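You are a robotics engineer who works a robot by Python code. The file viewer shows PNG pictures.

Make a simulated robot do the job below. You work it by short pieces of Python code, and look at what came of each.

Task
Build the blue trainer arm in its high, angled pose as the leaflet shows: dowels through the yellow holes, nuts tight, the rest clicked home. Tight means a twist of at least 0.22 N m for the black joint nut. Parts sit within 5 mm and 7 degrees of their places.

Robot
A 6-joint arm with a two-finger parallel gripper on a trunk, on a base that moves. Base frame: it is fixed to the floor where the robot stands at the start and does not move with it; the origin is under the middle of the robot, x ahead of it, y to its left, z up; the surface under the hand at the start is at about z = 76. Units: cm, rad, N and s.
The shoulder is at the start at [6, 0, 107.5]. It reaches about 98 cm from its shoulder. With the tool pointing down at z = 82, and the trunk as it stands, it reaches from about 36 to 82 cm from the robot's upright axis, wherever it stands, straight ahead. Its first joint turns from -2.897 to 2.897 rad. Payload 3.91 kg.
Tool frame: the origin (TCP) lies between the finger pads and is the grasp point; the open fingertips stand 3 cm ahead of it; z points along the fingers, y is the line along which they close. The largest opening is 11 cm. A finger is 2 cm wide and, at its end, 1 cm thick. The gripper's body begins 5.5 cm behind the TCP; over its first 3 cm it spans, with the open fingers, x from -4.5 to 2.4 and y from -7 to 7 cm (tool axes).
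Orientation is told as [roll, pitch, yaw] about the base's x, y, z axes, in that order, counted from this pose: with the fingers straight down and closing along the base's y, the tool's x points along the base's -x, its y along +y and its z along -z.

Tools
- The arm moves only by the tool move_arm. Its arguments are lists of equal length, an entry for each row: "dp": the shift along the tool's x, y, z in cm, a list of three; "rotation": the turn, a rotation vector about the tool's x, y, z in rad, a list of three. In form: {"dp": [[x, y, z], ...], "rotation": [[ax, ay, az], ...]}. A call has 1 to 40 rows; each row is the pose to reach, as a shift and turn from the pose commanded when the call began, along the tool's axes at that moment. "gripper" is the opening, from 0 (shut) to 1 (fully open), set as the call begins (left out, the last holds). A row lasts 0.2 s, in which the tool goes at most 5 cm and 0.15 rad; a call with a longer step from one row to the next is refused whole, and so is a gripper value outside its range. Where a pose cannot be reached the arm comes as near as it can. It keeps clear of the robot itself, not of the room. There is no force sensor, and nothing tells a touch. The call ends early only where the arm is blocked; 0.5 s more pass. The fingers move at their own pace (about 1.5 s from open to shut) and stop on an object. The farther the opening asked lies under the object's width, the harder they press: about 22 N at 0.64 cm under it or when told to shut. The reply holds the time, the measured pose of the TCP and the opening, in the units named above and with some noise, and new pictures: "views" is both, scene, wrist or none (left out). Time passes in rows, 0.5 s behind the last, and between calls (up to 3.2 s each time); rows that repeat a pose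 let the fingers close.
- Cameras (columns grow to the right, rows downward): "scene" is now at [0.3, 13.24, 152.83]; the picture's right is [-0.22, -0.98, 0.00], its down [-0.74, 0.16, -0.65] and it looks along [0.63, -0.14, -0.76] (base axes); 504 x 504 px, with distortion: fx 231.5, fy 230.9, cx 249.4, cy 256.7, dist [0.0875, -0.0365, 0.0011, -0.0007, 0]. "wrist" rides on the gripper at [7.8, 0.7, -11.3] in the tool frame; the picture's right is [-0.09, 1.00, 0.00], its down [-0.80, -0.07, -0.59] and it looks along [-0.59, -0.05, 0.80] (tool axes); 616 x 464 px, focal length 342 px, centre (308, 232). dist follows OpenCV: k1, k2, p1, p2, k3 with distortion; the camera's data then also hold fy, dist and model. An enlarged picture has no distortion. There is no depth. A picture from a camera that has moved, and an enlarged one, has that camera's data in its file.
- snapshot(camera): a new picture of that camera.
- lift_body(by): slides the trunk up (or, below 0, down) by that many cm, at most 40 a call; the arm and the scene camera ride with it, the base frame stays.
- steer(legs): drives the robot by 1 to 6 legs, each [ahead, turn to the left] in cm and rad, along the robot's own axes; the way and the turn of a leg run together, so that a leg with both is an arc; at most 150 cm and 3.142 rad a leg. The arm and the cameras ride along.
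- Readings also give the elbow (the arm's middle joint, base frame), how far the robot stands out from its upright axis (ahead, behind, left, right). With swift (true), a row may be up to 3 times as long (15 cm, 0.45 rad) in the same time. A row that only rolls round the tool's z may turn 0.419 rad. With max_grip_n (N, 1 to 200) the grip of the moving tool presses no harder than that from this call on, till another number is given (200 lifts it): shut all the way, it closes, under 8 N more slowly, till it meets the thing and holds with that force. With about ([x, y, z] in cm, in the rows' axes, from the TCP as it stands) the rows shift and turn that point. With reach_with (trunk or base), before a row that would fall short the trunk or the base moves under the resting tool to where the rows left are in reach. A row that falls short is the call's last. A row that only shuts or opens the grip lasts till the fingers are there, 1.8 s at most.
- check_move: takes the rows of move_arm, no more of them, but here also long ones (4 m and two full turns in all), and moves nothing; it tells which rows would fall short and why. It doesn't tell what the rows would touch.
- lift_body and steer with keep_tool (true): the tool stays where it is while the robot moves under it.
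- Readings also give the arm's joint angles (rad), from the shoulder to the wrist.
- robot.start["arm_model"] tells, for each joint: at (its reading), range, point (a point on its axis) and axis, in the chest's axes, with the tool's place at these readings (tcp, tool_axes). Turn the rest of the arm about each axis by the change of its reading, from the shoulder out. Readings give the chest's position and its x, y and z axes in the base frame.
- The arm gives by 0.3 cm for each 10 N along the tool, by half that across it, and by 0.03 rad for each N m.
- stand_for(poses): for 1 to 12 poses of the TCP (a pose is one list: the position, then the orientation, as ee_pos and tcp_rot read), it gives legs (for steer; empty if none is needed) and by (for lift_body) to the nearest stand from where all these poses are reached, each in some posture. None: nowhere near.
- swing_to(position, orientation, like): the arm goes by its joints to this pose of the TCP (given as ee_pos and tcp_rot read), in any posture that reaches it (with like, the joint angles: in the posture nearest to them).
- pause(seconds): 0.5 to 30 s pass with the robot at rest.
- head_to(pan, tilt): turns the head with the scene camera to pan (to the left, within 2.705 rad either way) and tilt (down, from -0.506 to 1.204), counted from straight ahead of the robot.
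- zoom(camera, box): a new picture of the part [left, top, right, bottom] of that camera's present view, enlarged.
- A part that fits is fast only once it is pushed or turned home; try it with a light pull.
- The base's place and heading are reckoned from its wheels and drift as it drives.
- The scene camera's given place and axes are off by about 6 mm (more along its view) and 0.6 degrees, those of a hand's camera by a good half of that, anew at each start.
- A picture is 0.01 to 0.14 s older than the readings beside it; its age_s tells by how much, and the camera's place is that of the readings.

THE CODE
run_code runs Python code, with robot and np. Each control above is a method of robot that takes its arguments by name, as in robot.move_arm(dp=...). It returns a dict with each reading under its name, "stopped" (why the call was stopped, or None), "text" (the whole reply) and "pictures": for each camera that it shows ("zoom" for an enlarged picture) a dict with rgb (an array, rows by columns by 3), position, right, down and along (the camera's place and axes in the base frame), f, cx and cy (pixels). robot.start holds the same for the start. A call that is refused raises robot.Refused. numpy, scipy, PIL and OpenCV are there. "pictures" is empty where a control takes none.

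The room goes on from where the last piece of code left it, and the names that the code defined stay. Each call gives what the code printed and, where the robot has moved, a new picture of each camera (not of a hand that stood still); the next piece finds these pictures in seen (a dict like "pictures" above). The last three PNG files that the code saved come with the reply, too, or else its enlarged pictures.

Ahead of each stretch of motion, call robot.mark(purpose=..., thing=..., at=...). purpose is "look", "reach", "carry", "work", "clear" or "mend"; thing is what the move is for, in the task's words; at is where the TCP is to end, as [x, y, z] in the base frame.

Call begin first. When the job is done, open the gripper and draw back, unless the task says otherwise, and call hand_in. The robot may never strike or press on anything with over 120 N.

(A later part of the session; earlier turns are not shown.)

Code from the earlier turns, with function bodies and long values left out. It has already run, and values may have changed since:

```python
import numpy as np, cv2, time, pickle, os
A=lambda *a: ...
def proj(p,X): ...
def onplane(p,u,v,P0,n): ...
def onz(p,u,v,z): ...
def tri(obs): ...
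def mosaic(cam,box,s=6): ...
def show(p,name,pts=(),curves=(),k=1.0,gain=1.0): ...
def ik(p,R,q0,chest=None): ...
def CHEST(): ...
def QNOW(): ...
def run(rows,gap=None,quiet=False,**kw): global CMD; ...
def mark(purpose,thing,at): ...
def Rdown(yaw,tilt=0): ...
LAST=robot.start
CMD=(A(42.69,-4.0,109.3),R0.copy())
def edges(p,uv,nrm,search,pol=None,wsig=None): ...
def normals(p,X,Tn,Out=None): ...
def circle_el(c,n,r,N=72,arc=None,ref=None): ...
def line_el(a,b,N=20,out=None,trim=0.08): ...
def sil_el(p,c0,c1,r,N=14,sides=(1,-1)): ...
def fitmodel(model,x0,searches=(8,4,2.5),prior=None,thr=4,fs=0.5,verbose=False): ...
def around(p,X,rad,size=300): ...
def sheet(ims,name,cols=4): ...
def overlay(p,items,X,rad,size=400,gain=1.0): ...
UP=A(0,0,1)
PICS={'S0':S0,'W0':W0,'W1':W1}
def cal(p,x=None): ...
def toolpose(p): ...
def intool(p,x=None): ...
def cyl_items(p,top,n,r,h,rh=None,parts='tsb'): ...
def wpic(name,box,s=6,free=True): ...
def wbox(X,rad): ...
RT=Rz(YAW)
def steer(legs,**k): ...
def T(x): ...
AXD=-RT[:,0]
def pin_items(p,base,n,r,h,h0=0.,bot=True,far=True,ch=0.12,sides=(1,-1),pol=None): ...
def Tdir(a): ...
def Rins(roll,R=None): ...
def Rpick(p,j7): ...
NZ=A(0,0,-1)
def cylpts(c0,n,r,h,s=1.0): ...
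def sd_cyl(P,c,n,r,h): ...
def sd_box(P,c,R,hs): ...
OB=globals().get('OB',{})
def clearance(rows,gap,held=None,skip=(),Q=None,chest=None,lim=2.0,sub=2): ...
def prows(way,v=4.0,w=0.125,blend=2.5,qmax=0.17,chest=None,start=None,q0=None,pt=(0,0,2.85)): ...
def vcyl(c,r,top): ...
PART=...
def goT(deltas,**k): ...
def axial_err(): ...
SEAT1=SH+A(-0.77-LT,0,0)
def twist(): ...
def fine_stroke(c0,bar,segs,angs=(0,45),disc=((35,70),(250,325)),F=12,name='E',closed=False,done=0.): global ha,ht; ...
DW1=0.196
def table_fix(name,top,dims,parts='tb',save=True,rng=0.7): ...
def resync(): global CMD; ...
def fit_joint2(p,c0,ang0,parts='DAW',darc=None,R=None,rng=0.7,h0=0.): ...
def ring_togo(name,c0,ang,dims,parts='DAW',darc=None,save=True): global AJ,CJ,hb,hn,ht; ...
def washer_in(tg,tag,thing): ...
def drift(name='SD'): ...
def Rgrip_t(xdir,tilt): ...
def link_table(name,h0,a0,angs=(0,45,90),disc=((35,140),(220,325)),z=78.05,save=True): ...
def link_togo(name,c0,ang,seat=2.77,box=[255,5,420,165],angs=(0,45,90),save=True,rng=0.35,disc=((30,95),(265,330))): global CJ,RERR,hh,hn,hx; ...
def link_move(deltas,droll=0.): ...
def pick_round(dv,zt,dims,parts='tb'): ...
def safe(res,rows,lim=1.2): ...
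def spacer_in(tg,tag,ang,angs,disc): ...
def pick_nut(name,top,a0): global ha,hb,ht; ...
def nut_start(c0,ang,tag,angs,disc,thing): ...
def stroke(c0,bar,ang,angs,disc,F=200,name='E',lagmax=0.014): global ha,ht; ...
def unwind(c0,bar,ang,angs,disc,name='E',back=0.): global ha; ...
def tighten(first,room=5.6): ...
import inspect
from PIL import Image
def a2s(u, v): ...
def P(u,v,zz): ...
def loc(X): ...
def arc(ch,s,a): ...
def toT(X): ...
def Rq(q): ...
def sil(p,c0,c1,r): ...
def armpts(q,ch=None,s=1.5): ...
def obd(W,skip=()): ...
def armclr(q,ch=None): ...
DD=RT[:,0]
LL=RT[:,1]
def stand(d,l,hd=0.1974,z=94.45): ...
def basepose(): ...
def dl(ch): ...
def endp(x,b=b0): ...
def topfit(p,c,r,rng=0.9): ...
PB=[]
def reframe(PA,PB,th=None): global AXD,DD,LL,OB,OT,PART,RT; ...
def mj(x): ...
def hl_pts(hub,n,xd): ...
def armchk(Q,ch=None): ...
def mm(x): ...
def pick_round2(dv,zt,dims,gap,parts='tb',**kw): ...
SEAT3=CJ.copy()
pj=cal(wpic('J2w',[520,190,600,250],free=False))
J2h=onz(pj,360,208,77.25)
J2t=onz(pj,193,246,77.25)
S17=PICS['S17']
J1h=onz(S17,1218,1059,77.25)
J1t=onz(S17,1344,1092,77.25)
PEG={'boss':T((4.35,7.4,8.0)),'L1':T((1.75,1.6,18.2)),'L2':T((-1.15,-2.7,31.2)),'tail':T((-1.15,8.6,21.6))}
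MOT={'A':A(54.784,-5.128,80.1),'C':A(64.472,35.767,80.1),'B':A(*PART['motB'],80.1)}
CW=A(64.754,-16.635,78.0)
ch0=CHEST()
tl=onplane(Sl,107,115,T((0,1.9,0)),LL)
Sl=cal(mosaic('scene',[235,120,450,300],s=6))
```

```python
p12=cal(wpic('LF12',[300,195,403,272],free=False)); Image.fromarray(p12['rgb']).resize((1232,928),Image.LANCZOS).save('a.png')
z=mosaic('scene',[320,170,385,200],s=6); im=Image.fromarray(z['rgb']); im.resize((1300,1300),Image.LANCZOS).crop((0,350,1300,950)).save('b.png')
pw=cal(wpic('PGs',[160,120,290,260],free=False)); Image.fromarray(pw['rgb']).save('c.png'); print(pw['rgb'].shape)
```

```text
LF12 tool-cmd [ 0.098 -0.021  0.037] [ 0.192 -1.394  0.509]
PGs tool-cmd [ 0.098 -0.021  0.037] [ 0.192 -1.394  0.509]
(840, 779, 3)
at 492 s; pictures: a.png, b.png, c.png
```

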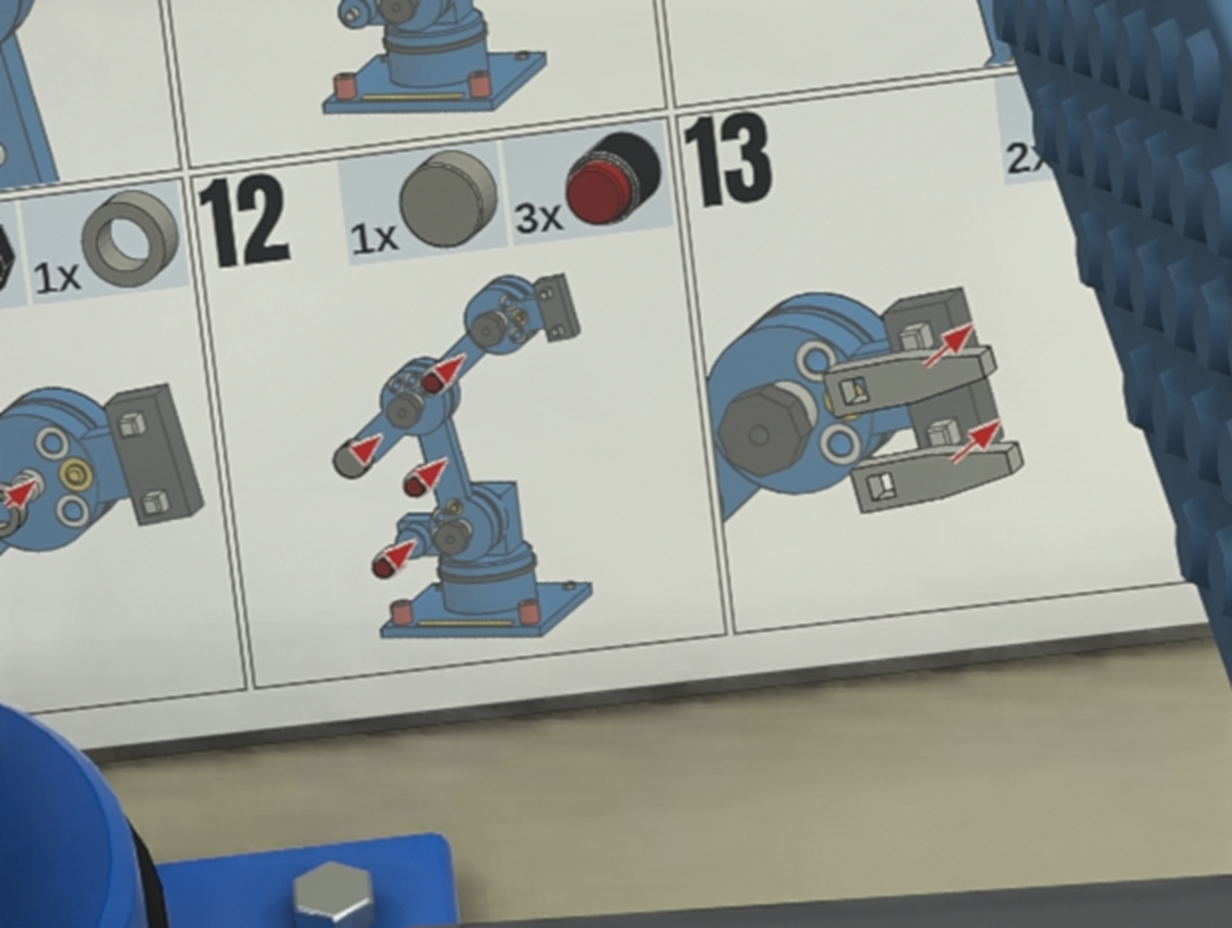

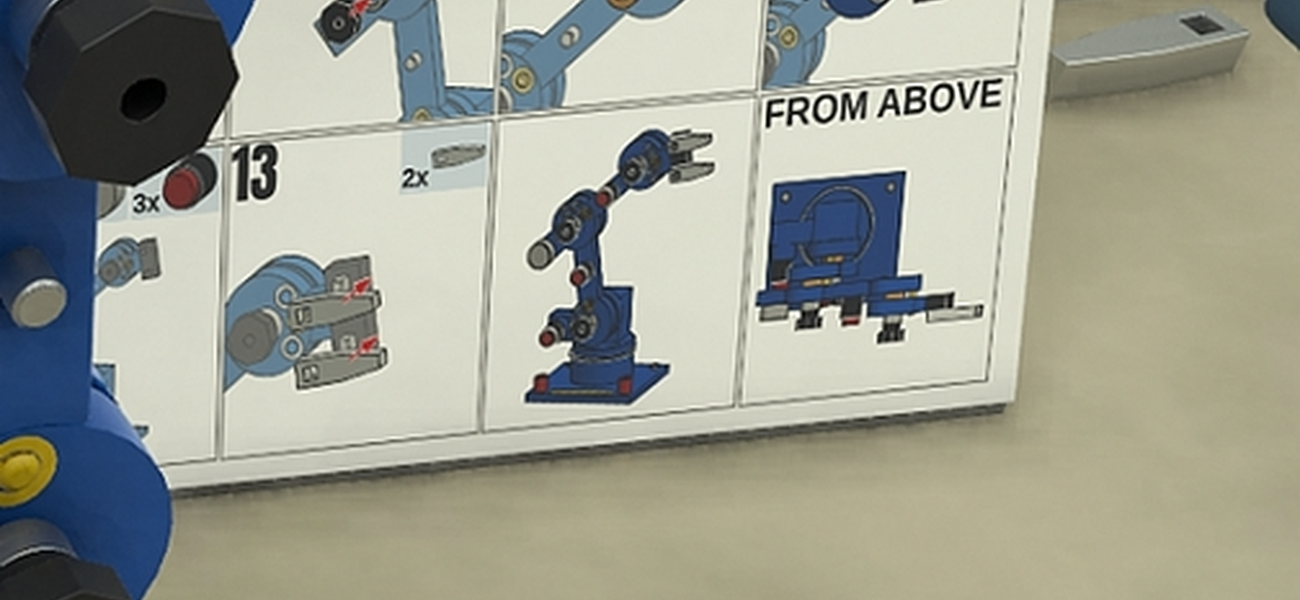

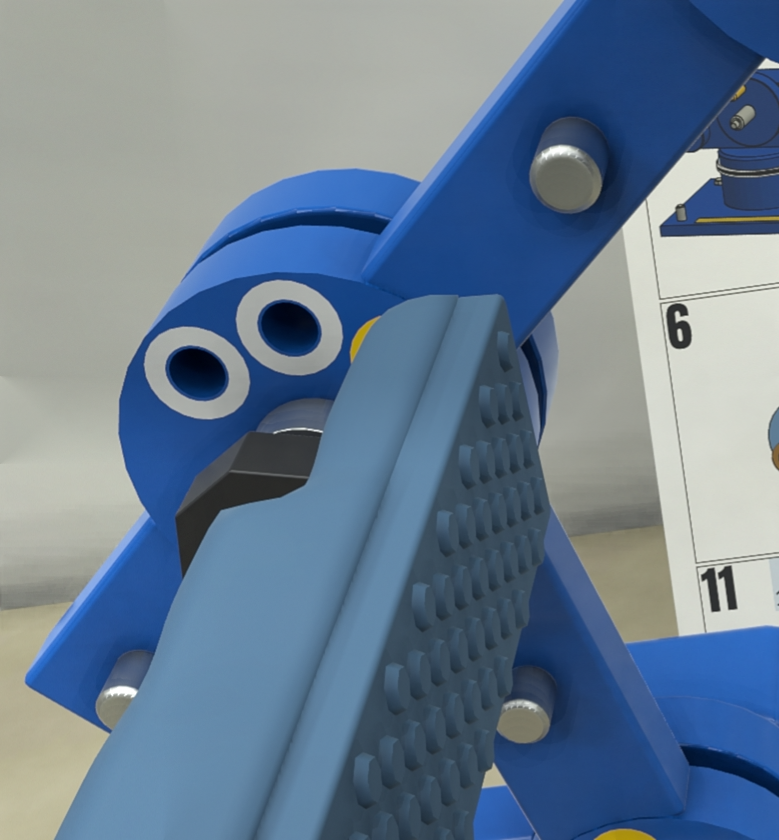

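```python
S20=PICS['S20']; S19=PICS['S19']; S17=PICS['S17']; PGs=cal(PICS['PGs'])
print(SEAT1,toT(SEAT3))
tips={'L2':[(S20,629,178),(PGs,566,180)],'L1':[(S20,462,390),(PGs,524,718)]}
for k_,o in tips.items(): X,e=tri(o); print(k_,toT(X),e)
for k_,(u,v),dep in [('tail',(371,374),-2.7),('boss',(321,521),2.8),('L1',(462,390),0.2),('L2',(629,178),-2.7),('nut3',(848,99),-7.3),('nut2',(503,312),-4.75),('nut1',(473,527),-1.75)]:
    print(k_,toT(onplane(S20,u,v,T((dep,0,0)),DD)))
print('red',toT(onz(S20,547,597,79.43)),toT(onz(S20,322,623,79.43)))
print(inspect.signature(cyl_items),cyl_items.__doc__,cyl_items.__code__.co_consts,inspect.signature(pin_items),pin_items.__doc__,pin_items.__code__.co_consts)
sheet([around(S17,A(54.78,-5.13,78),3,500),around(S17,A(64.75,-16.6,77),3,500),around(S20,A(48.5,19.3,78),3,500),around(S20,T((3.5,7.4,8)),3,500)],'a.png',cols=2)
```

```text
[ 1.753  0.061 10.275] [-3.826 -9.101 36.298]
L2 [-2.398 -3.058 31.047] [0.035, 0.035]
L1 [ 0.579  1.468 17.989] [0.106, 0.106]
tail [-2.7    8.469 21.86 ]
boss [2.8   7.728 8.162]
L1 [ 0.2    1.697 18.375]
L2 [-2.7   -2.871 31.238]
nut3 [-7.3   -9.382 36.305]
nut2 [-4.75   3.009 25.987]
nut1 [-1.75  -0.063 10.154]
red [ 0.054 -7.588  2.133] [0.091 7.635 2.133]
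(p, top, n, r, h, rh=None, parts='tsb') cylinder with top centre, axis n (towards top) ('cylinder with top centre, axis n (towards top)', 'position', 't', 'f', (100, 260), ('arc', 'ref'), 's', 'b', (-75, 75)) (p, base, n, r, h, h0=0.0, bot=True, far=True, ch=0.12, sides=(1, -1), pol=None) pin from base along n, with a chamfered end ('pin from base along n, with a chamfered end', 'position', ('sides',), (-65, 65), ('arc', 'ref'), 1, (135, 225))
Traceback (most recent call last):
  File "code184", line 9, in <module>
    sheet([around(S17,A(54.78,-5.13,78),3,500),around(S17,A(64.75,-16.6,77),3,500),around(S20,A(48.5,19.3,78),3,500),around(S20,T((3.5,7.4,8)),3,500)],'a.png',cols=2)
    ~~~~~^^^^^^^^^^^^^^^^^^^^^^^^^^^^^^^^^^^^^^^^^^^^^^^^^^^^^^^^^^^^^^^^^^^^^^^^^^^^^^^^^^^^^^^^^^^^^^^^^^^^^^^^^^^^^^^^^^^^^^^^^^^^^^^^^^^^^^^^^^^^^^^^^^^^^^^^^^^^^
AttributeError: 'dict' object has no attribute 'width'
at 492 s; pictures: none, as the robot has not moved
```

```python
def mot_items(p,base,n,D,parts='cbrs'):
    """D=(r,h,rc,hc): body radius, height; red cap radius, top height"""
    r,h,rc,hc=D; ref=p['position']-base; it=[]
    if 'c' in parts: it.append((p,circle_el(base+hc*n,n,rc,N=60,arc=(100,260),ref=ref)))
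    if 'b' in parts: it.append((p,circle_el(base,n,r,N=72,arc=(-70,70),ref=ref)))
    if 'r' in parts: it.append((p,circle_el(base+h*n,n,rc,N=60,arc=(-70,70),ref=ref)))
    if 's' in parts: it+=[(p,e) for e in sil_el(p,base,base+h*n,r)]+[(p,e) for e in sil_el(p,base+h*n,base+hc*n,rc,N=5)]
    return it
ims=[]
for nm,c in [('A',A(54.78,-5.13,76.05)),('C',A(64.47,35.77,76.05))]:
    def m(x): return mot_items(S17,c+A(x[0],x[1],0),UP,x[4:])+mot_items(S20,c+A(x[2],x[3],0),UP,x[4:])
    x,inf=fitmodel(m,[0,0,0,0,1.55,3.0,1.2,4.0],(8,4,2)); print(nm,c[:2]+x[:2],c[:2]+x[2:4],x[4:],inf['rms'],inf['inl']); MD=list(x[4:])
    ims+=[overlay(p,m(x),c+2*UP,3,350) for p in (S17,S20)]; MOT[nm]=c+A(x[2],x[3],0)
c=onz(S20,375,803,80.1); c[2]=76.05
x,inf=fitmodel(lambda x:mot_items(S20,c+A(x[0],x[1],0),UP,MD),[0,0],(8,4,2)); MOT['B']=c+A(*x,0); print(MOT['B'],inf['rms'],inf['inl'])
c=A(64.75,-16.63,76.05)
def m(x): return cyl_items(S17,c+A(x[0],x[1],x[5]),UP,x[4],x[5],parts='fsb')+cyl_items(S20,c+A(x[2],x[3],x[5]),UP,x[4],x[5],parts='fsb')
x,inf=fitmodel(m,[0,0,0,0,2.0,1.95],(8,4,2)); print('cw',c[:2]+x[:2],c[:2]+x[2:4],x[4:],inf['rms'],inf['inl']); CD=list(x[4:]); CW=c+A(x[2],x[3],x[5])
ims+=[overlay(p,m(x),c+UP,3,350) for p in (S17,S20)]
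sheet(ims,'a.png',cols=3)
```

```text
A [55.163 -5.486] [55.116 -5.453] [1.479 2.608 1.195 3.552] 0.33 0.96
C [64.928 35.755] [64.892 35.85 ] [1.476 2.787 1.21  3.539] 0.22 0.96
[48.695 19.35  76.05 ] 0.24 0.99
cw [ 64.818 -16.697] [ 64.78  -16.653] [2.002 1.874] 0.18 0.94
at 492 s; pictures: a.png
```

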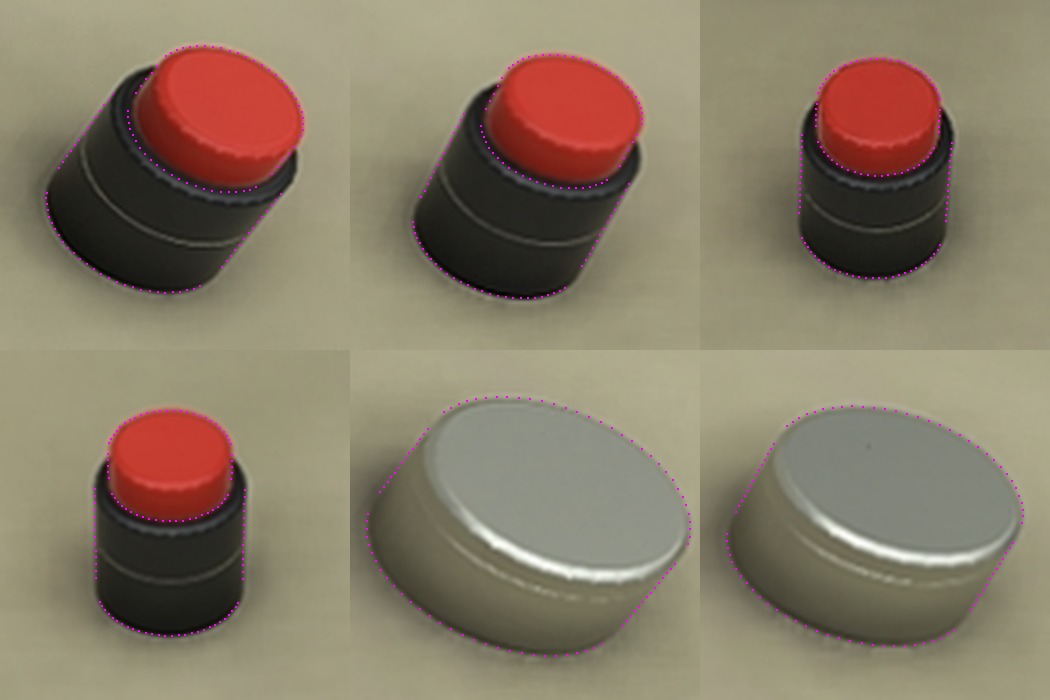

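```python
MD=[1.478,2.75,1.205,3.56]; CD=[2.0,1.9]
for k_ in 'ABC': OB['mot'+k_]=[vcyl(MOT[k_],1.5,79.65)]
OB['cw']=[vcyl(CW,2.0,78.0)]
OB['leaflet']=[('b',T((22.5,-19.3,5.5)),RT.copy(),A(4.2,21.3,7)),('b',T((32,-19.3,12)),RT.copy(),A(6.5,21.3,13.5))]
Hv=CW+A(0,0,5.0); RH=Rpick(Hv,2.1); qh,e=ik(Hv,RH,A(0.8,1.0,0.9,0,1.2,2.1)); print(qh,e)
qm=0.45*QNOW()+0.55*qh
way=[(T((-13,-22,19)),Rq(qm),qm),(Hv+4*UP+1.5*AXD,RH,qh),(Hv,RH,qh,2.0)]
rows,Q=prows(way); res=clearance(rows,6.2,lim=4); ac=armchk(Q)
if safe(res,rows) and ac>3:
    mark('reach','steel counterweight',Hv); run(rows)
    y,dv=table_fix('W90',CW,CD,parts='fsb'); print(y,dv)
```

```text
[ 0.819  1.015  0.902 -0.     1.226  2.1  ] 2.073629671328268e-13
rows 20 q end [ 0.819  1.015  0.902 -0.     1.226  2.1  ] q4max 2.27 j6 1.23..1.30 
clear: [(2.4, 'finger', 'cw', 19), (4.0, 'finger', 'table', 19)]
arm (7.6, 'hand', 17)
t 497.1 pos [64.82, -16.53, 83.05] err(tool) [ 0.09  -0.093 -0.126] rot [0.001 0.002 0.001] gap 6.16 q [0.819 1.012 0.906 0.002 1.223 2.101] 
W90 tool-cmd [ 0.277 -0.194 -0.109] [-0.424 -0.463  0.988]
W90 [ 64.735 -16.456  77.924] 0.42 0.75
[ 64.735 -16.456  77.924] [-0.208 -0.1   -5.109]
at 497 s; pictures: scene, wrist, z1.png
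```

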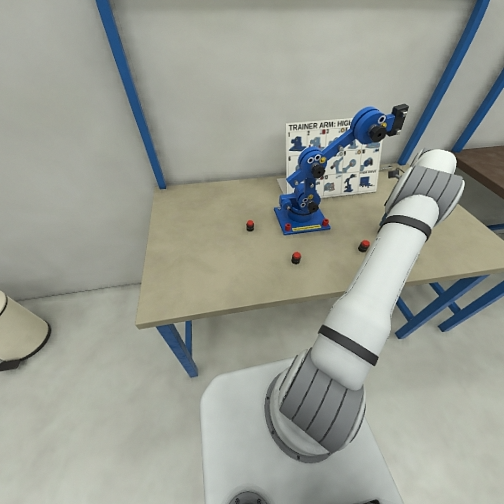

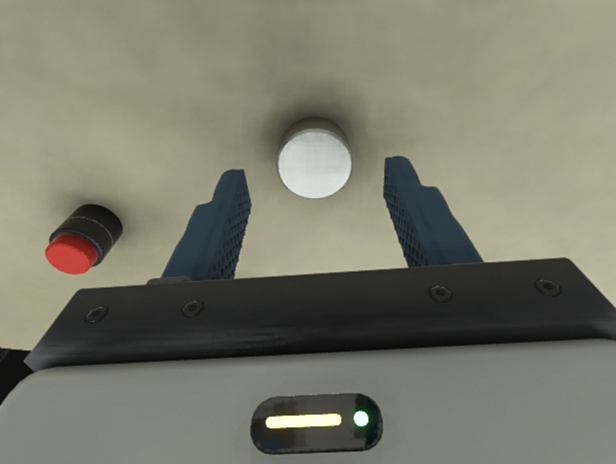

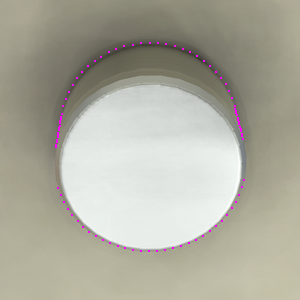

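```python
PICS.pop('H',None)
mark('reach','steel counterweight',CMD[0]+dv+1.5*UP); out=pick_round2(dv,1.5,[2.0,1.75],5.6,parts='fsb'); print(out)
ht=out[0]; hb=ht+A(0,0,1.82); OB.pop('cw',None)
PEG={'boss':T((4.35,7.6,8.05)),'L1':T((1.8,1.6,18.25)),'L2':T((-1.1,-2.9,31.2)),'tail':T((-1.1,8.42,21.75))}
Ri=Rins(0.7); PLACE=PEG['tail']-Ri@hb; pre=PLACE+6.3*AXD
qe,e=ik(pre,Ri,A(0.45,0.3,2.45,-0.45,-1.2,2.6)); print(qe,e)
```

```text
t 499.2 pos [64.6, -16.7, 79.2] err(tool) [ 0.048 -0.035  0.114] rot [0.002 0.    0.001] gap 3.95 q [0.822 1.049 0.935 0.002 1.159 2.098] 
H tool-cmd [ 0.224 -0.07  -0.015] [ 1.997 -2.278  1.037]
H top [-0.014  0.012  1.457] n [ 0.  0. -1.] 0.65 0.7
(array([-0.014,  0.012,  1.457]), array([ 0.,  0., -1.]))
[ 0.488  0.242  2.553 -0.479 -1.261  2.599] 1.1323930051968468e-14
at 499 s; pictures: scene, wrist, z1.png
```

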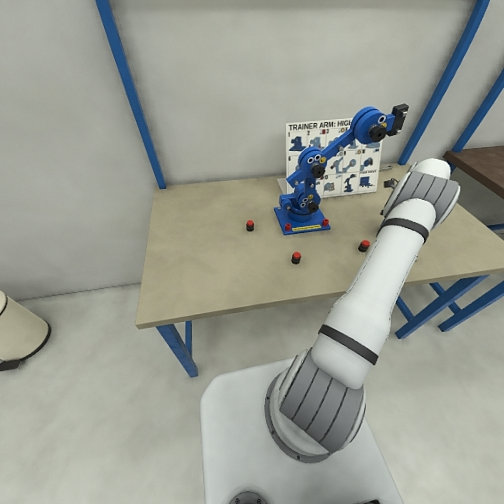

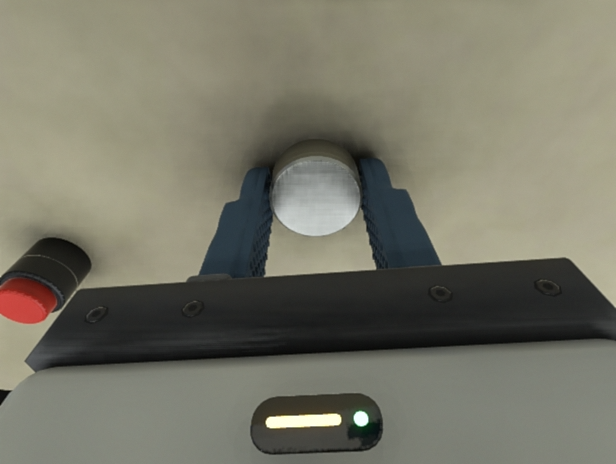

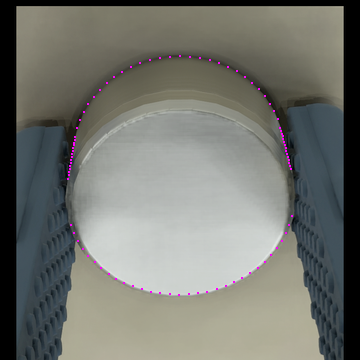

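```python
pre=PLACE+6.1*AXD; qe,e=ik(pre,Ri,qe)
qm=A(0.8,0.3,2.05,-0.2,0.0,2.3)
way=[(CMD[0]+4*UP+1.0*AXD,CMD[1],None,2.5),(T((-11,-13,13.5)),Rq(qm),qm),(pre+1.2*AXD-5.5*LL-1.5*UP,Ri,qe),(pre,Ri,qe,2.0)]
rows,Q=prows(way); res=clearance(rows[2:],3.95,cylpts(ht,UP,2.0,1.85),lim=4); ac=armchk(Q)
print(np.array([toT(p+2.85*R[:,2]) for p,R in rows]).round(1).tolist())
if safe(res,rows,lim=1.8) and ac>3 and Q[:,2].max()<2.56:
    mark('carry','steel counterweight',PLACE); run(rows)
```

```text
rows 27 q end [ 0.485  0.245  2.548 -0.476 -1.258  2.599] q4max 2.55 j6 -1.29..1.17 LIMIT [2]
clear: [(3.0, 'cam', 'stack2', 10), (3.3, 'finger', 'stack2', 23), (3.3, 'held', 'table', 0), (3.4, 'held', 'stack2', 22), (3.8, 'finger', 'table', 0)]
arm (8.6, 'hand', 3)
[[-7.0, -29.6, -0.3], [-7.4, -29.5, 1.0], [-7.8, -29.0, 2.6], [-8.1, -28.0, 4.0], [-8.3, -26.4, 4.9], [-8.4, -24.6, 5.9], [-8.6, -22.8, 6.9], [-8.8, -21.0, 7.9], [-9.0, -19.1, 8.9], [-9.2, -17.3, 9.9], [-9.4, -15.4, 10.9], [-9.5, -13.6, 11.9], [-9.4, -11.8, 12.8], [-9.4, -10.1, 13.7], [-9.3, -8.3, 14.6], [-9.2, -6.6, 15.5], [-9.1, -4.9, 16.3], [-9.1, -3.3, 17.1], [-9.0, -1.8, 17.9], [-9.0, -0.4, 18.6], [-8.9, 0.9, 19.2], [-8.8, 2.2, 19.8], [-8.6, 3.6, 20.4], [-8.3, 5.3, 20.9], [-7.9, 7.0, 21.4], [-7.7, 8.0, 21.6], [-7.6, 8.4, 21.8]]
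t 504.9 pos [53.69, 19.87, 98.88] err(tool) [-0.107 -0.137  0.245] rot [ 0.002 -0.002 -0.004] gap 3.95 q [ 0.483  0.246  2.545 -0.475 -1.255  2.597]
at 505 s; pictures: scene, wrist
```

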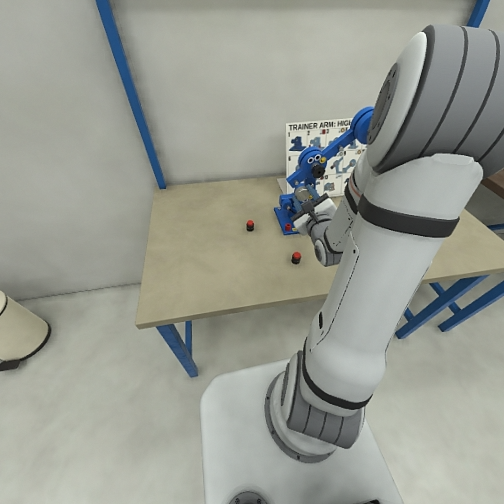

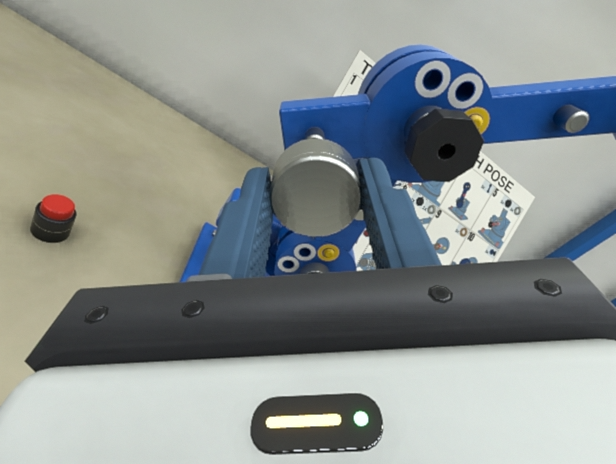

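```python
def link_edges(c,ang,tail=0.0,L=12.6):
    xd=Tdir(ang); yd=np.cross(AXD,xd); E=[]
    for a in (0,45,90):
        cc=c+2.712*(np.cos(np.radians(a))*xd+np.sin(np.radians(a))*yd); E.append(circle_el(cc,AXD,0.948,N=36))
    E.append(circle_el(c,AXD,3.8,N=110,arc=((33,147),(213,327)) if tail else (33,327),ref=xd))
    for s in (1,-1):
        E.append(line_el(c+3.7*xd+s*1.72*yd,c+L*xd+s*1.72*yd,N=24,out=s*yd,trim=0.02))
        if tail: E.append(line_el(c-3.7*xd+s*1.72*yd,c-tail*xd+s*1.72*yd,N=20,out=s*yd,trim=0.05))
    if tail: E.append(line_el(c-tail*xd-1.72*yd,c-tail*xd+1.72*yd,N=14,out=-xd))
    w=np.concatenate([np.full(len(e[0]),i<4) for i,e in enumerate(E)])
    return [np.vstack([e[k] for e in E]) for k in range(3)]+[w]
def visible(p,X,gap,held,tool=None):
    tp,tR=toolpose(p) if tool is None else tool; C=A(p['position']); Lr=np.linalg.norm(X-C,axis=1)
    s=np.linspace(0.2,1,70); P=C+s[None,:,None]*(X-C)[:,None,:]; far=((1-s)[None]*Lr[:,None]>0.8).ravel(); P=P.reshape(-1,3); Pt=(P-tp)@tR; I3=np.eye(3)
    d=np.minimum.reduce([sd_box(Pt,A(-1,0,-7),I3,A(3.7,7.6,1.7))]+[sd_box(Pt,A(0,sg*(gap/2+t/2),(z0+z1)/2),I3,A(1.0,t/2,(z1-z0)/2)) for sg in (1,-1) for t,z0,z1 in [(1.1,0.6,3.0),(1.9,-5.5,0.7)]]+[(sd_cyl(Pt,*h[1:]) if h[0]=='c' else sd_box(Pt,*h[1:])) for h in held])
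    occ=d<0.22
    for o,L in OB.items():
        if o in('table','leaflet','post','stand'): continue
        for e in L: occ|=far&((sd_cyl(P,*e[1:]) if e[0]=='c' else sd_box(P,*e[1:]))<(0.25 if o.startswith(('stack','on')) else 0.0))
    uv=proj(p,X); H,W=p['rgb'].shape[:2]; ins=(uv[:,0]>8)&(uv[:,0]<W-8)&(uv[:,1]>8)&(uv[:,1]<H-8)
    ins[ins]&=p['rgb'][np.clip(uv[ins,1].astype(int)-7,0,H-1),uv[ins,0].astype(int)].sum(1)>0
    return ins&~occ.reshape(len(X),-1).any(1)
def featpic(name,X):
    if name not in PICS:
        b=wbox(np.vstack([X,CMD[0]+CMD[1]@A(0,0,2.5)]),2.2); b=[max(b[0],0),max(b[1],0),min(b[2],616),min(b[3],275)]; wpic(name,b,free=False)
    return cal(PICS[name])
def fit_link(p,c,ang,tail,gap,held):
    X,Tn,O,w=link_edges(c,ang,tail); vis=visible(p,X,gap,held)&w
    def m(x): E=link_edges(c+RT@x[:3],ang+x[3],tail); return [(p,(E[0][vis],E[1][vis],E[2][vis]))]
    best=None
    for dy in (-0.3,0,0.3):
        for dz in (-0.3,0,0.3):
            x,inf=fitmodel(m,[0,dy,dz,0],(12,6,3),prior=lambda x:[x[3]/0.01,x[0]/0.3])
            if best is None or inf['inl']>best[1]['inl']: best=(x,inf)
    x,inf=best; print('link',x,inf['rms'],inf['inl'],inf['sd'][:3],vis.sum()); return c+RT@x[:3],ang+x[3]
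def snap(p,E,gap,held):
    X,Tn,O=E[:3]; vis=visible(p,X,gap,held); X,Tn,O=X[vis],Tn[vis],O[vis]
    uv,n=normals(p,X,Tn,O); e,mg=edges(p,uv,n,4); ok=mg>4
    return [np.array([onplane(p,*a,x_,AXD) for a,x_ in zip(e[ok],X[ok])]),Tn[ok],O[ok]]
def track(p,TP,gap,held):
    vis=visible(p,TP[0],gap,held); E=[a[vis] for a in TP]
    m=lambda x:[(p,(E[0]+RT@x,E[1],E[2]))]
    best=None
    for dy,dz in ((0,0),(0.2,0),(-0.2,0),(0,0.2),(0,-0.2)):
        x,inf=fitmodel(m,[0,dy,dz],(12,6,3),prior=lambda x:[x[0]/0.3])
        if best is None or inf['inl']>best[1]['inl']: best=(x,inf)
    x,inf=best; print('track',x,inf['rms'],inf['inl'],inf['sd'],vis.sum()); return RT@x,m(x)
PD=[0.62,1.5]
def peg_fit(p,base,gap,held,free=False):
    def els(x):
        b=base+RT@A(0,x[0],x[1]); return [it[1] for it in pin_items(p,b,AXD,x[2],x[3],far=True)]
    best=None
    for dy in (-0.25,0,0.25):
        for dz in (-0.25,0,0.25):
            E0=els([dy,dz]+PD); V=[visible(p,e[0]+0.0*AXD,gap,held) if len(e[0]) else None for e in E0]
            m=lambda x:[(p,(e[0][v],e[1][v],e[2][v])) for e,v in zip(els(x),V) if v.any()]
            x,inf=fitmodel(m,[dy,dz]+PD,(9,5,2.5),prior=lambda x:[(x[2]-PD[0])/(0.1 if free else 0.003),(x[3]-PD[1])/(0.3 if free else 0.01)])
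            sc_=inf['inl']*np.mean(np.concatenate([e[1] for e in inf['E']]))
            if best is None or sc_>best[0]: best=(sc_,x,inf,m(x))
    _,x,inf,it=best; print('peg',x,inf['rms'],inf['inl']); return base+RT@A(0,x[0],x[1]),it
HELD=[('c',ht,UP,2.0,1.85)]; gap=3.95
C2=T((-1.1,3.2,26.03)); DW2=-0.87
E=link_edges(C2,DW2,8.7); p=featpic('Q1',np.vstack([E[0][E[3]],PEG['tail']]))
C2,DW2=fit_link(p,C2,DW2,8.7,gap,HELD); print(toT(C2),DW2)
OBs=OB['L2']; OB['L2']=OBs[:3]
PB,it=peg_fit(p,C2-6.8*Tdir(DW2),gap,HELD,free=True); OB['L2']=OBs; print(toT(PB),(PB-C2)@Tdir(DW2),(PB-C2)@np.cross(AXD,Tdir(DW2)))
TP=snap(p,link_edges(C2,DW2,8.7),gap,HELD)
show(p,'a.png',curves=[TP[0]]+[i[1][0] for i in it],k=0.8); overlay(p,it,PB+0.7*AXD,1.6,600).save('b.png')
```

```text
Q1 tool-cmd [ 0.039 -0.213  0.166] [ 1.463 -3.048 -0.442]
link [-0.126  0.05  -0.137  0.004] 0.53 0.97 [0.02  0.009 0.002] 112
[-1.226  3.25  25.893] -0.8657708371771339
Traceback (most recent call last):
  File "code189", line 66, in <module>
    PB,it=peg_fit(p,C2-6.8*Tdir(DW2),gap,HELD,free=True); OB['L2']=OBs; print(toT(PB),(PB-C2)@Tdir(DW2),(PB-C2)@np.cross(AXD,Tdir(DW2)))
          ~~~~~~~^^^^^^^^^^^^^^^^^^^^^^^^^^^^^^^^^^^^^^^
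  File "code189", line 58, in peg_fit
    sc_=inf['inl']*np.mean(np.concatenate([e[1] for e in inf['E']]))
                           ~~~~~~~~~~~~~~^^^^^^^^^^^^^^^^^^^^^^^^^^
ValueError: need at least one array to concatenate
at 505 s; pictures: 2018_zoom.png, 2019_zoom.png, 2020_zoom.png
```

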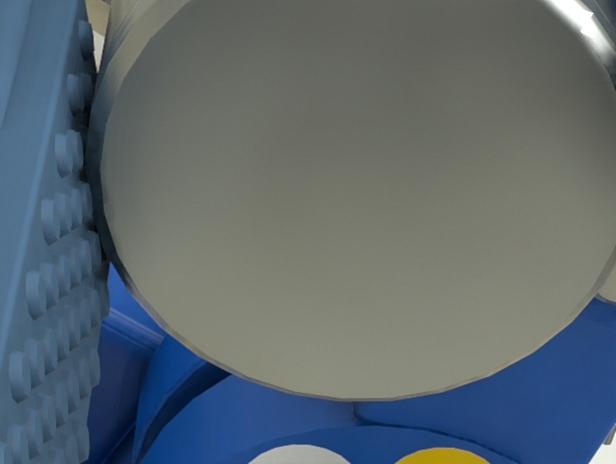

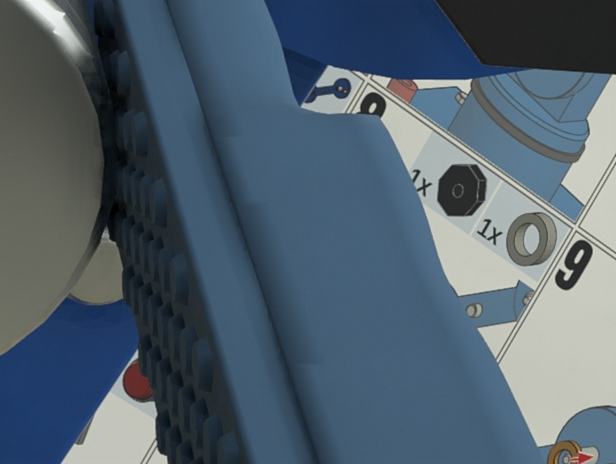

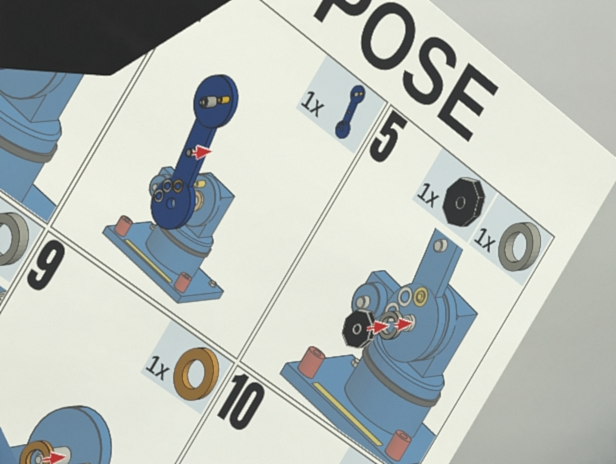

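```python
def vis_hand(p,X,gap,held,mg=0.1):
    tp,tR=toolpose(p); C=A(p['position']); s=np.linspace(0.2,1,90); Pt=((C+s[None,:,None]*(X-C)[:,None,:]).reshape(-1,3)-tp)@tR; I3=np.eye(3)
    d=np.minimum.reduce([sd_box(Pt,A(0,sg*(gap/2+t/2),(z0+z1)/2),I3,A(1.0,t/2,(z1-z0)/2)) for sg in (1,-1) for t,z0,z1 in [(1.1,0.6,3.0),(1.9,-5.5,0.7)]]+[(sd_cyl(Pt,*h[1:]) if h[0]=='c' else sd_box(Pt,*h[1:])) for h in held])
    return ~(d<mg).reshape(len(X),-1).any(1)
def peg_fit(p,base,gap,held,free=False,rng=0.25):
    def els(x):
        b=base+RT@A(0,x[0],x[1]); return [it[1] for it in pin_items(p,b,AXD,x[2],x[3],far=True)]
    best=None
    for dy in (-rng,0,rng):
        for dz in (-rng,0,rng):
            x=A([dy,dz]+PD)
            for srs in ((9,5),(4,2.5)):
                V=[vis_hand(p,e[0],gap,held) for e in els(x)]
                if sum(v.sum() for v in V)<12: inf=None; break
                m=lambda x,V=V:[(p,(e[0][v],e[1][v],e[2][v])) for e,v in zip(els(x),V) if v.any()]
                x,inf=fitmodel(m,x,srs,prior=lambda x:[(x[2]-PD[0])/(0.1 if free else 0.003),(x[3]-PD[1])/(0.3 if free else 0.01)])
            if inf is None: continue
            sc_=inf['inl']*np.sum(np.concatenate([e[1] for e in inf['E']]))
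            if best is None or sc_>best[0]: best=(sc_,x,inf,m(x))
    _,x,inf,it=best; print('peg',x,inf['rms'],inf['inl'],inf['sd'][:2]); return base+RT@A(0,x[0],x[1]),it
C1=T((1.7,0.08,10.2))
def set_links():
    for nm,c,a,tail in (('L1',C1,DW1,0),('L2',C2,DW2,8.7)):
        xd=Tdir(a); Rl=np.array([xd,np.cross(AXD,xd),AXD]).T
        OB[nm]=[('c',c-2*AXD,AXD,3.8,1.95),('c',c+16.1*xd-2*AXD,AXD,3.8,1.95),('b',c+(16.1-tail)/2*xd-1.02*AXD,Rl,A((16.1+tail)/2,1.72,0.98))]
set_links()
for k_,c in PEG.items(): OB['peg'+k_]=[('c',c,AXD,0.62,1.5)]
OB.pop('bosspeg',None)
PB,it=peg_fit(p,C2-6.8*Tdir(DW2),gap,HELD,free=True); print(toT(PB),(PB-C2)@Tdir(DW2),(PB-C2)@np.cross(AXD,Tdir(DW2)))
TP=snap(p,link_edges(C2,DW2,8.7),gap,HELD)
show(p,'a.png',curves=[TP[0]]+[i[1][0] for i in it],k=0.8); overlay(p,it,PB+0.7*AXD,1.6,600).save('b.png')
```

```text
peg [0.035 0.034 0.6   1.5  ] 0.15 1.0 [0.003 0.005]
[-1.226  8.464 21.52 ] -6.804618774091359 0.04874717122413588
at 505 s; pictures: a.png, b.png
```

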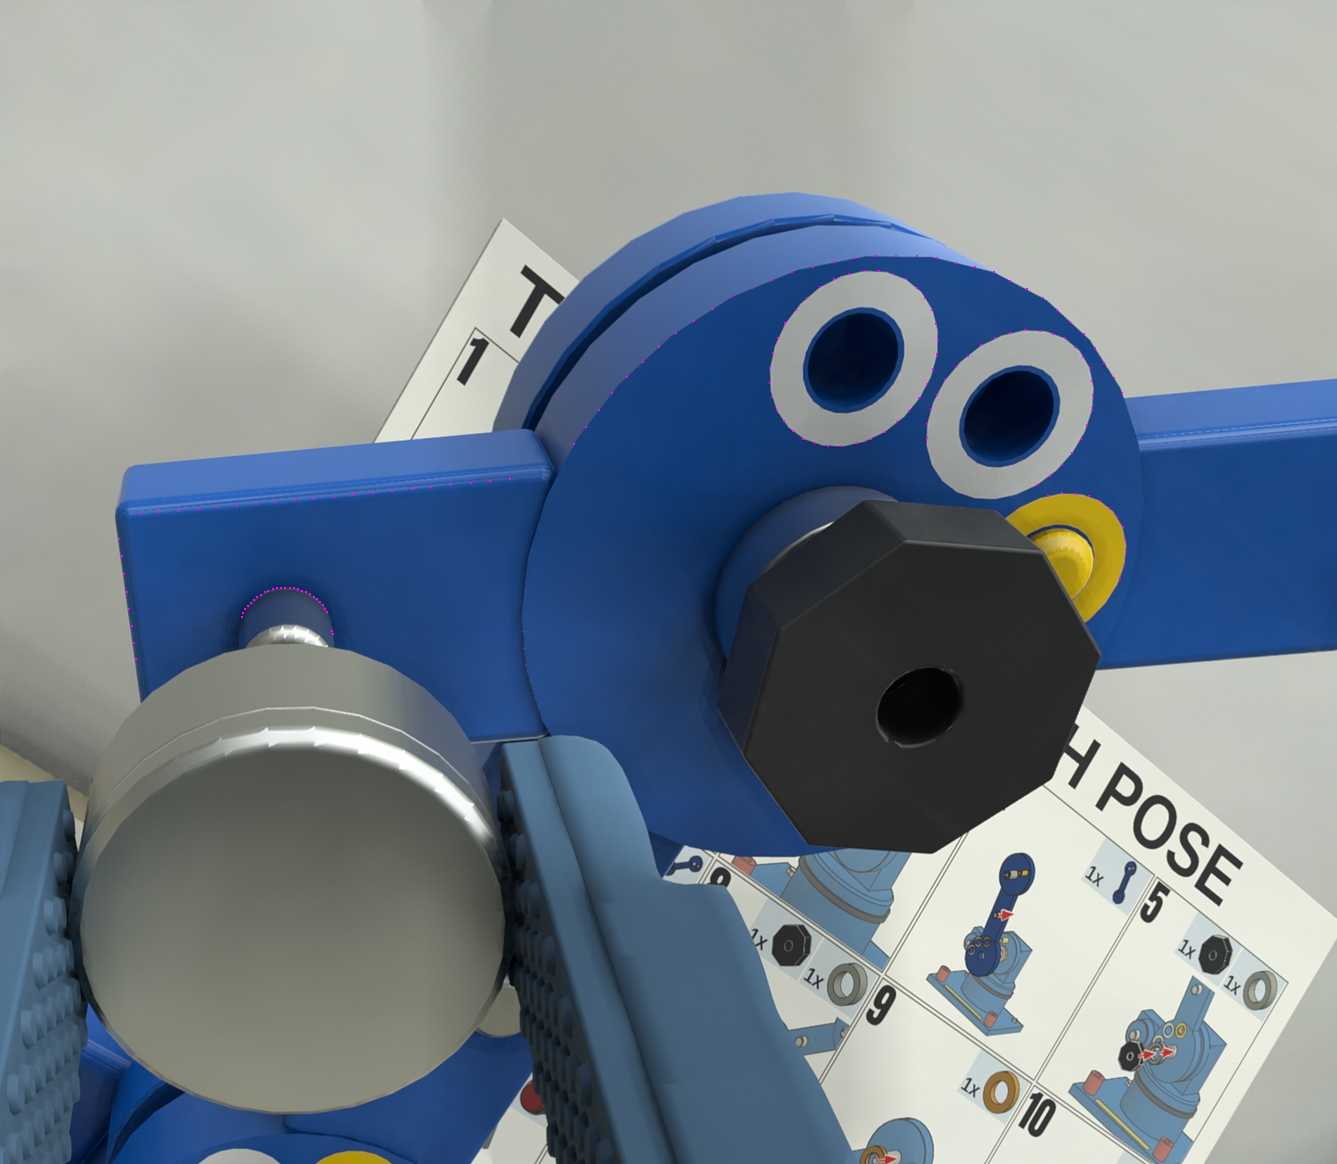

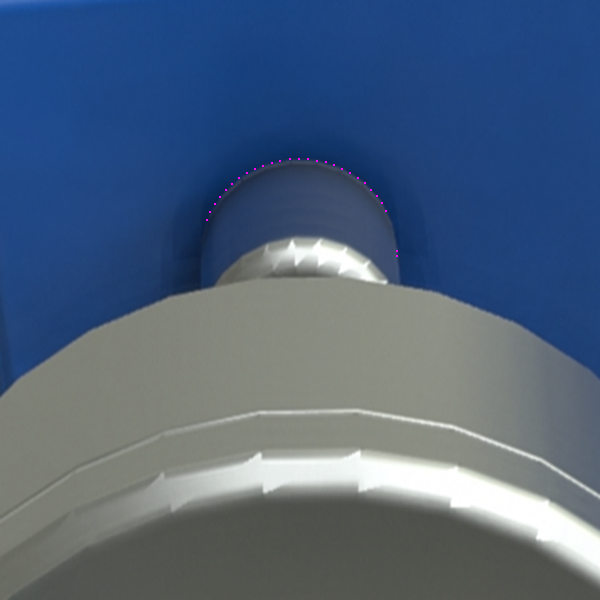

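```python
def held_round(p,kind,hb0):
    pt=intool(p)
    if kind=='cw': m=lambda x:cyl_items(pt,hb0+x+1.75*NZ,NZ,2.0,1.75,parts='fb')
    else: m=lambda x:mot_items(pt,hb0+x,NZ,MD,parts='cbr')
    x,inf=fitmodel(m,[0,0,0],(14,6,3),prior=lambda x:[x[2]/0.3]); print('held',hb0+x,inf['rms'],inf['inl'],inf['sd']); return hb0+x,pt,m(x)
def click_togo(name,kind,first=False,save=True):
    global hb
    p=featpic(name,TP[0]); gap=LAST['finger_gap']
    o,it=(np.zeros(3),[]) if first else track(p,TP,gap,HELD)
    hb,pt,hi=held_round(p,kind,hb); tp,tR=toolpose(p); tg=RT.T@(PB+o-(tp+tR@hb)); print('to go',tg,'axis',RT.T@tR[:,2])
    if save: show(p,'z1.png',curves=[i[1][0] for i in it]+[tp+i[1][0]@tR.T for i in hi],k=700/max(p['rgb'].shape[:2]))
    return tg
PB=PB-0.025*np.cross(AXD,Tdir(DW2)); hb=A(-0.014,0.012,3.21); PD=[0.605,1.5]
tg=click_togo('Q1','cw',first=True,save=False)
D=tg[0]-1.9
goT([(f*D,min(1,f/0.7)*tg[1],min(1,f/0.7)*tg[2]) for f in (0.1,0.35,0.65,0.88,1.0)],quiet=True)
tg=click_togo('Q2','cw')
```

```text
held [0.043 0.002 3.069] 0.7 0.84 [0.011 0.005 0.018]
to go [ 6.015 -0.203 -0.169] axis [ 1.    -0.001 -0.003]
Q2 tool-cmd [ 0.059 -0.134  0.108] [ 1.704 -5.165  0.213]
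track [ 0.029 -0.003 -0.059] 0.44 0.97 [0.01  0.005 0.001] 130
held [0.047 0.01  3.066] 0.71 0.75 [0.011 0.005 0.018]
to go [ 1.991  0.053 -0.127] axis [ 1.    -0.002 -0.005]
at 506 s; pictures: scene, wrist, z1.png
```

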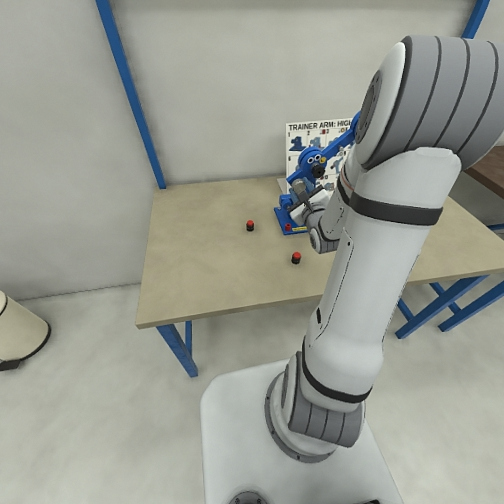

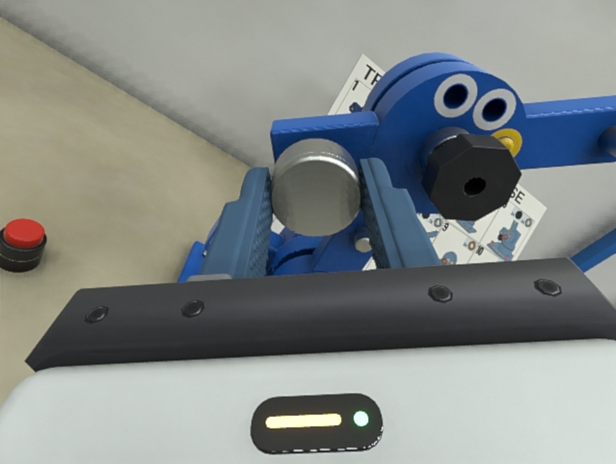

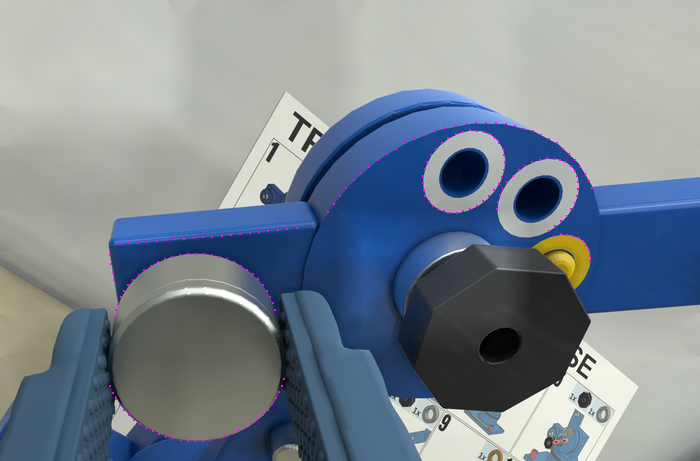

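```python
goT([(0.08,0.06,-0.1),(0.35,0.07,-0.11),(0.75,0.07,-0.11),(1.05,0.07,-0.11)],quiet=True); axial_err()
tg=click_togo('Q3','cw')
```

```text
short by -0.12 / -0.04
Q3 tool-cmd [0.047 0.048 0.116] [ 1.109 -3.676  0.036]
track [-0.01  -0.122  0.026] 0.33 0.93 [0.004 0.002 0.001] 122
held [0.046 0.012 3.075] 0.76 0.79 [0.011 0.006 0.02 ]
to go [ 0.885  0.011 -0.045] axis [ 1.    -0.002 -0.004]
at 507 s; pictures: scene, wrist, z1.png
```

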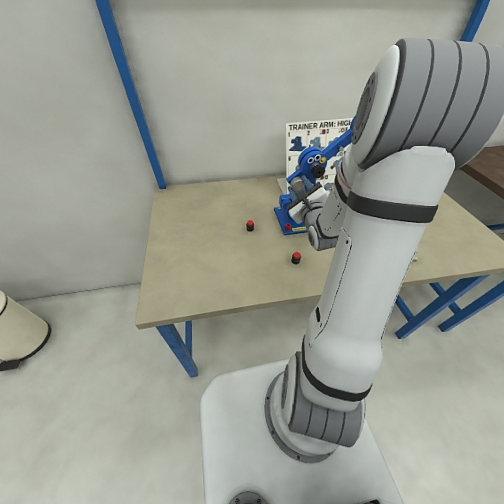

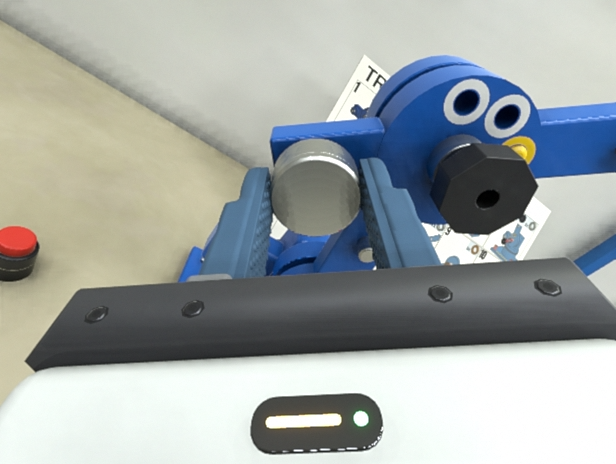

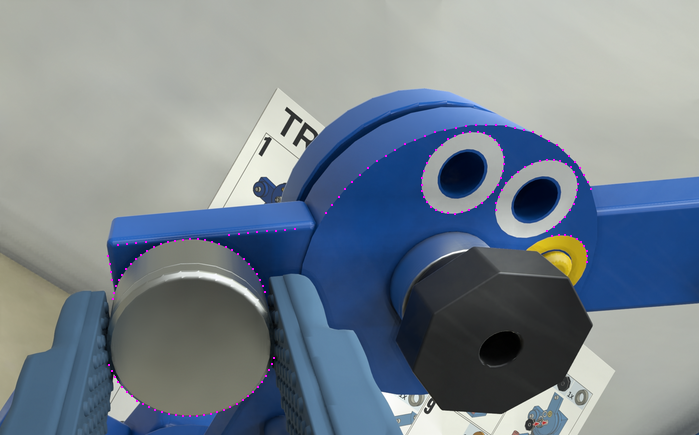

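```python
mark('work','steel counterweight',CMD[0]-0.9*AXD)
goT([(x,0,-0.02) for x in (0.25,0.6,0.95,1.2,1.38)],quiet=True); axial_err()
tg=click_togo('Q4','cw')
Sz=cal(mosaic('scene',[262,150,346,234],s=6)); show(Sz,'a.png',k=1.6)
```

```text
short by 0.51 / 0.50
Q4 tool-cmd [ 0.214 -0.1   -0.51 ] [-0.354 -3.513 -0.273]
track [-0.058  0.071  0.055] 0.3 0.94 [0.005 0.003 0.001] 114
held [0.036 0.008 3.106] 0.81 0.86 [0.011 0.005 0.023]
to go [ 0.051 -0.01  -0.023] axis [ 1.    -0.003 -0.002]
at 509 s; pictures: scene, wrist, z1.png, a.png
```

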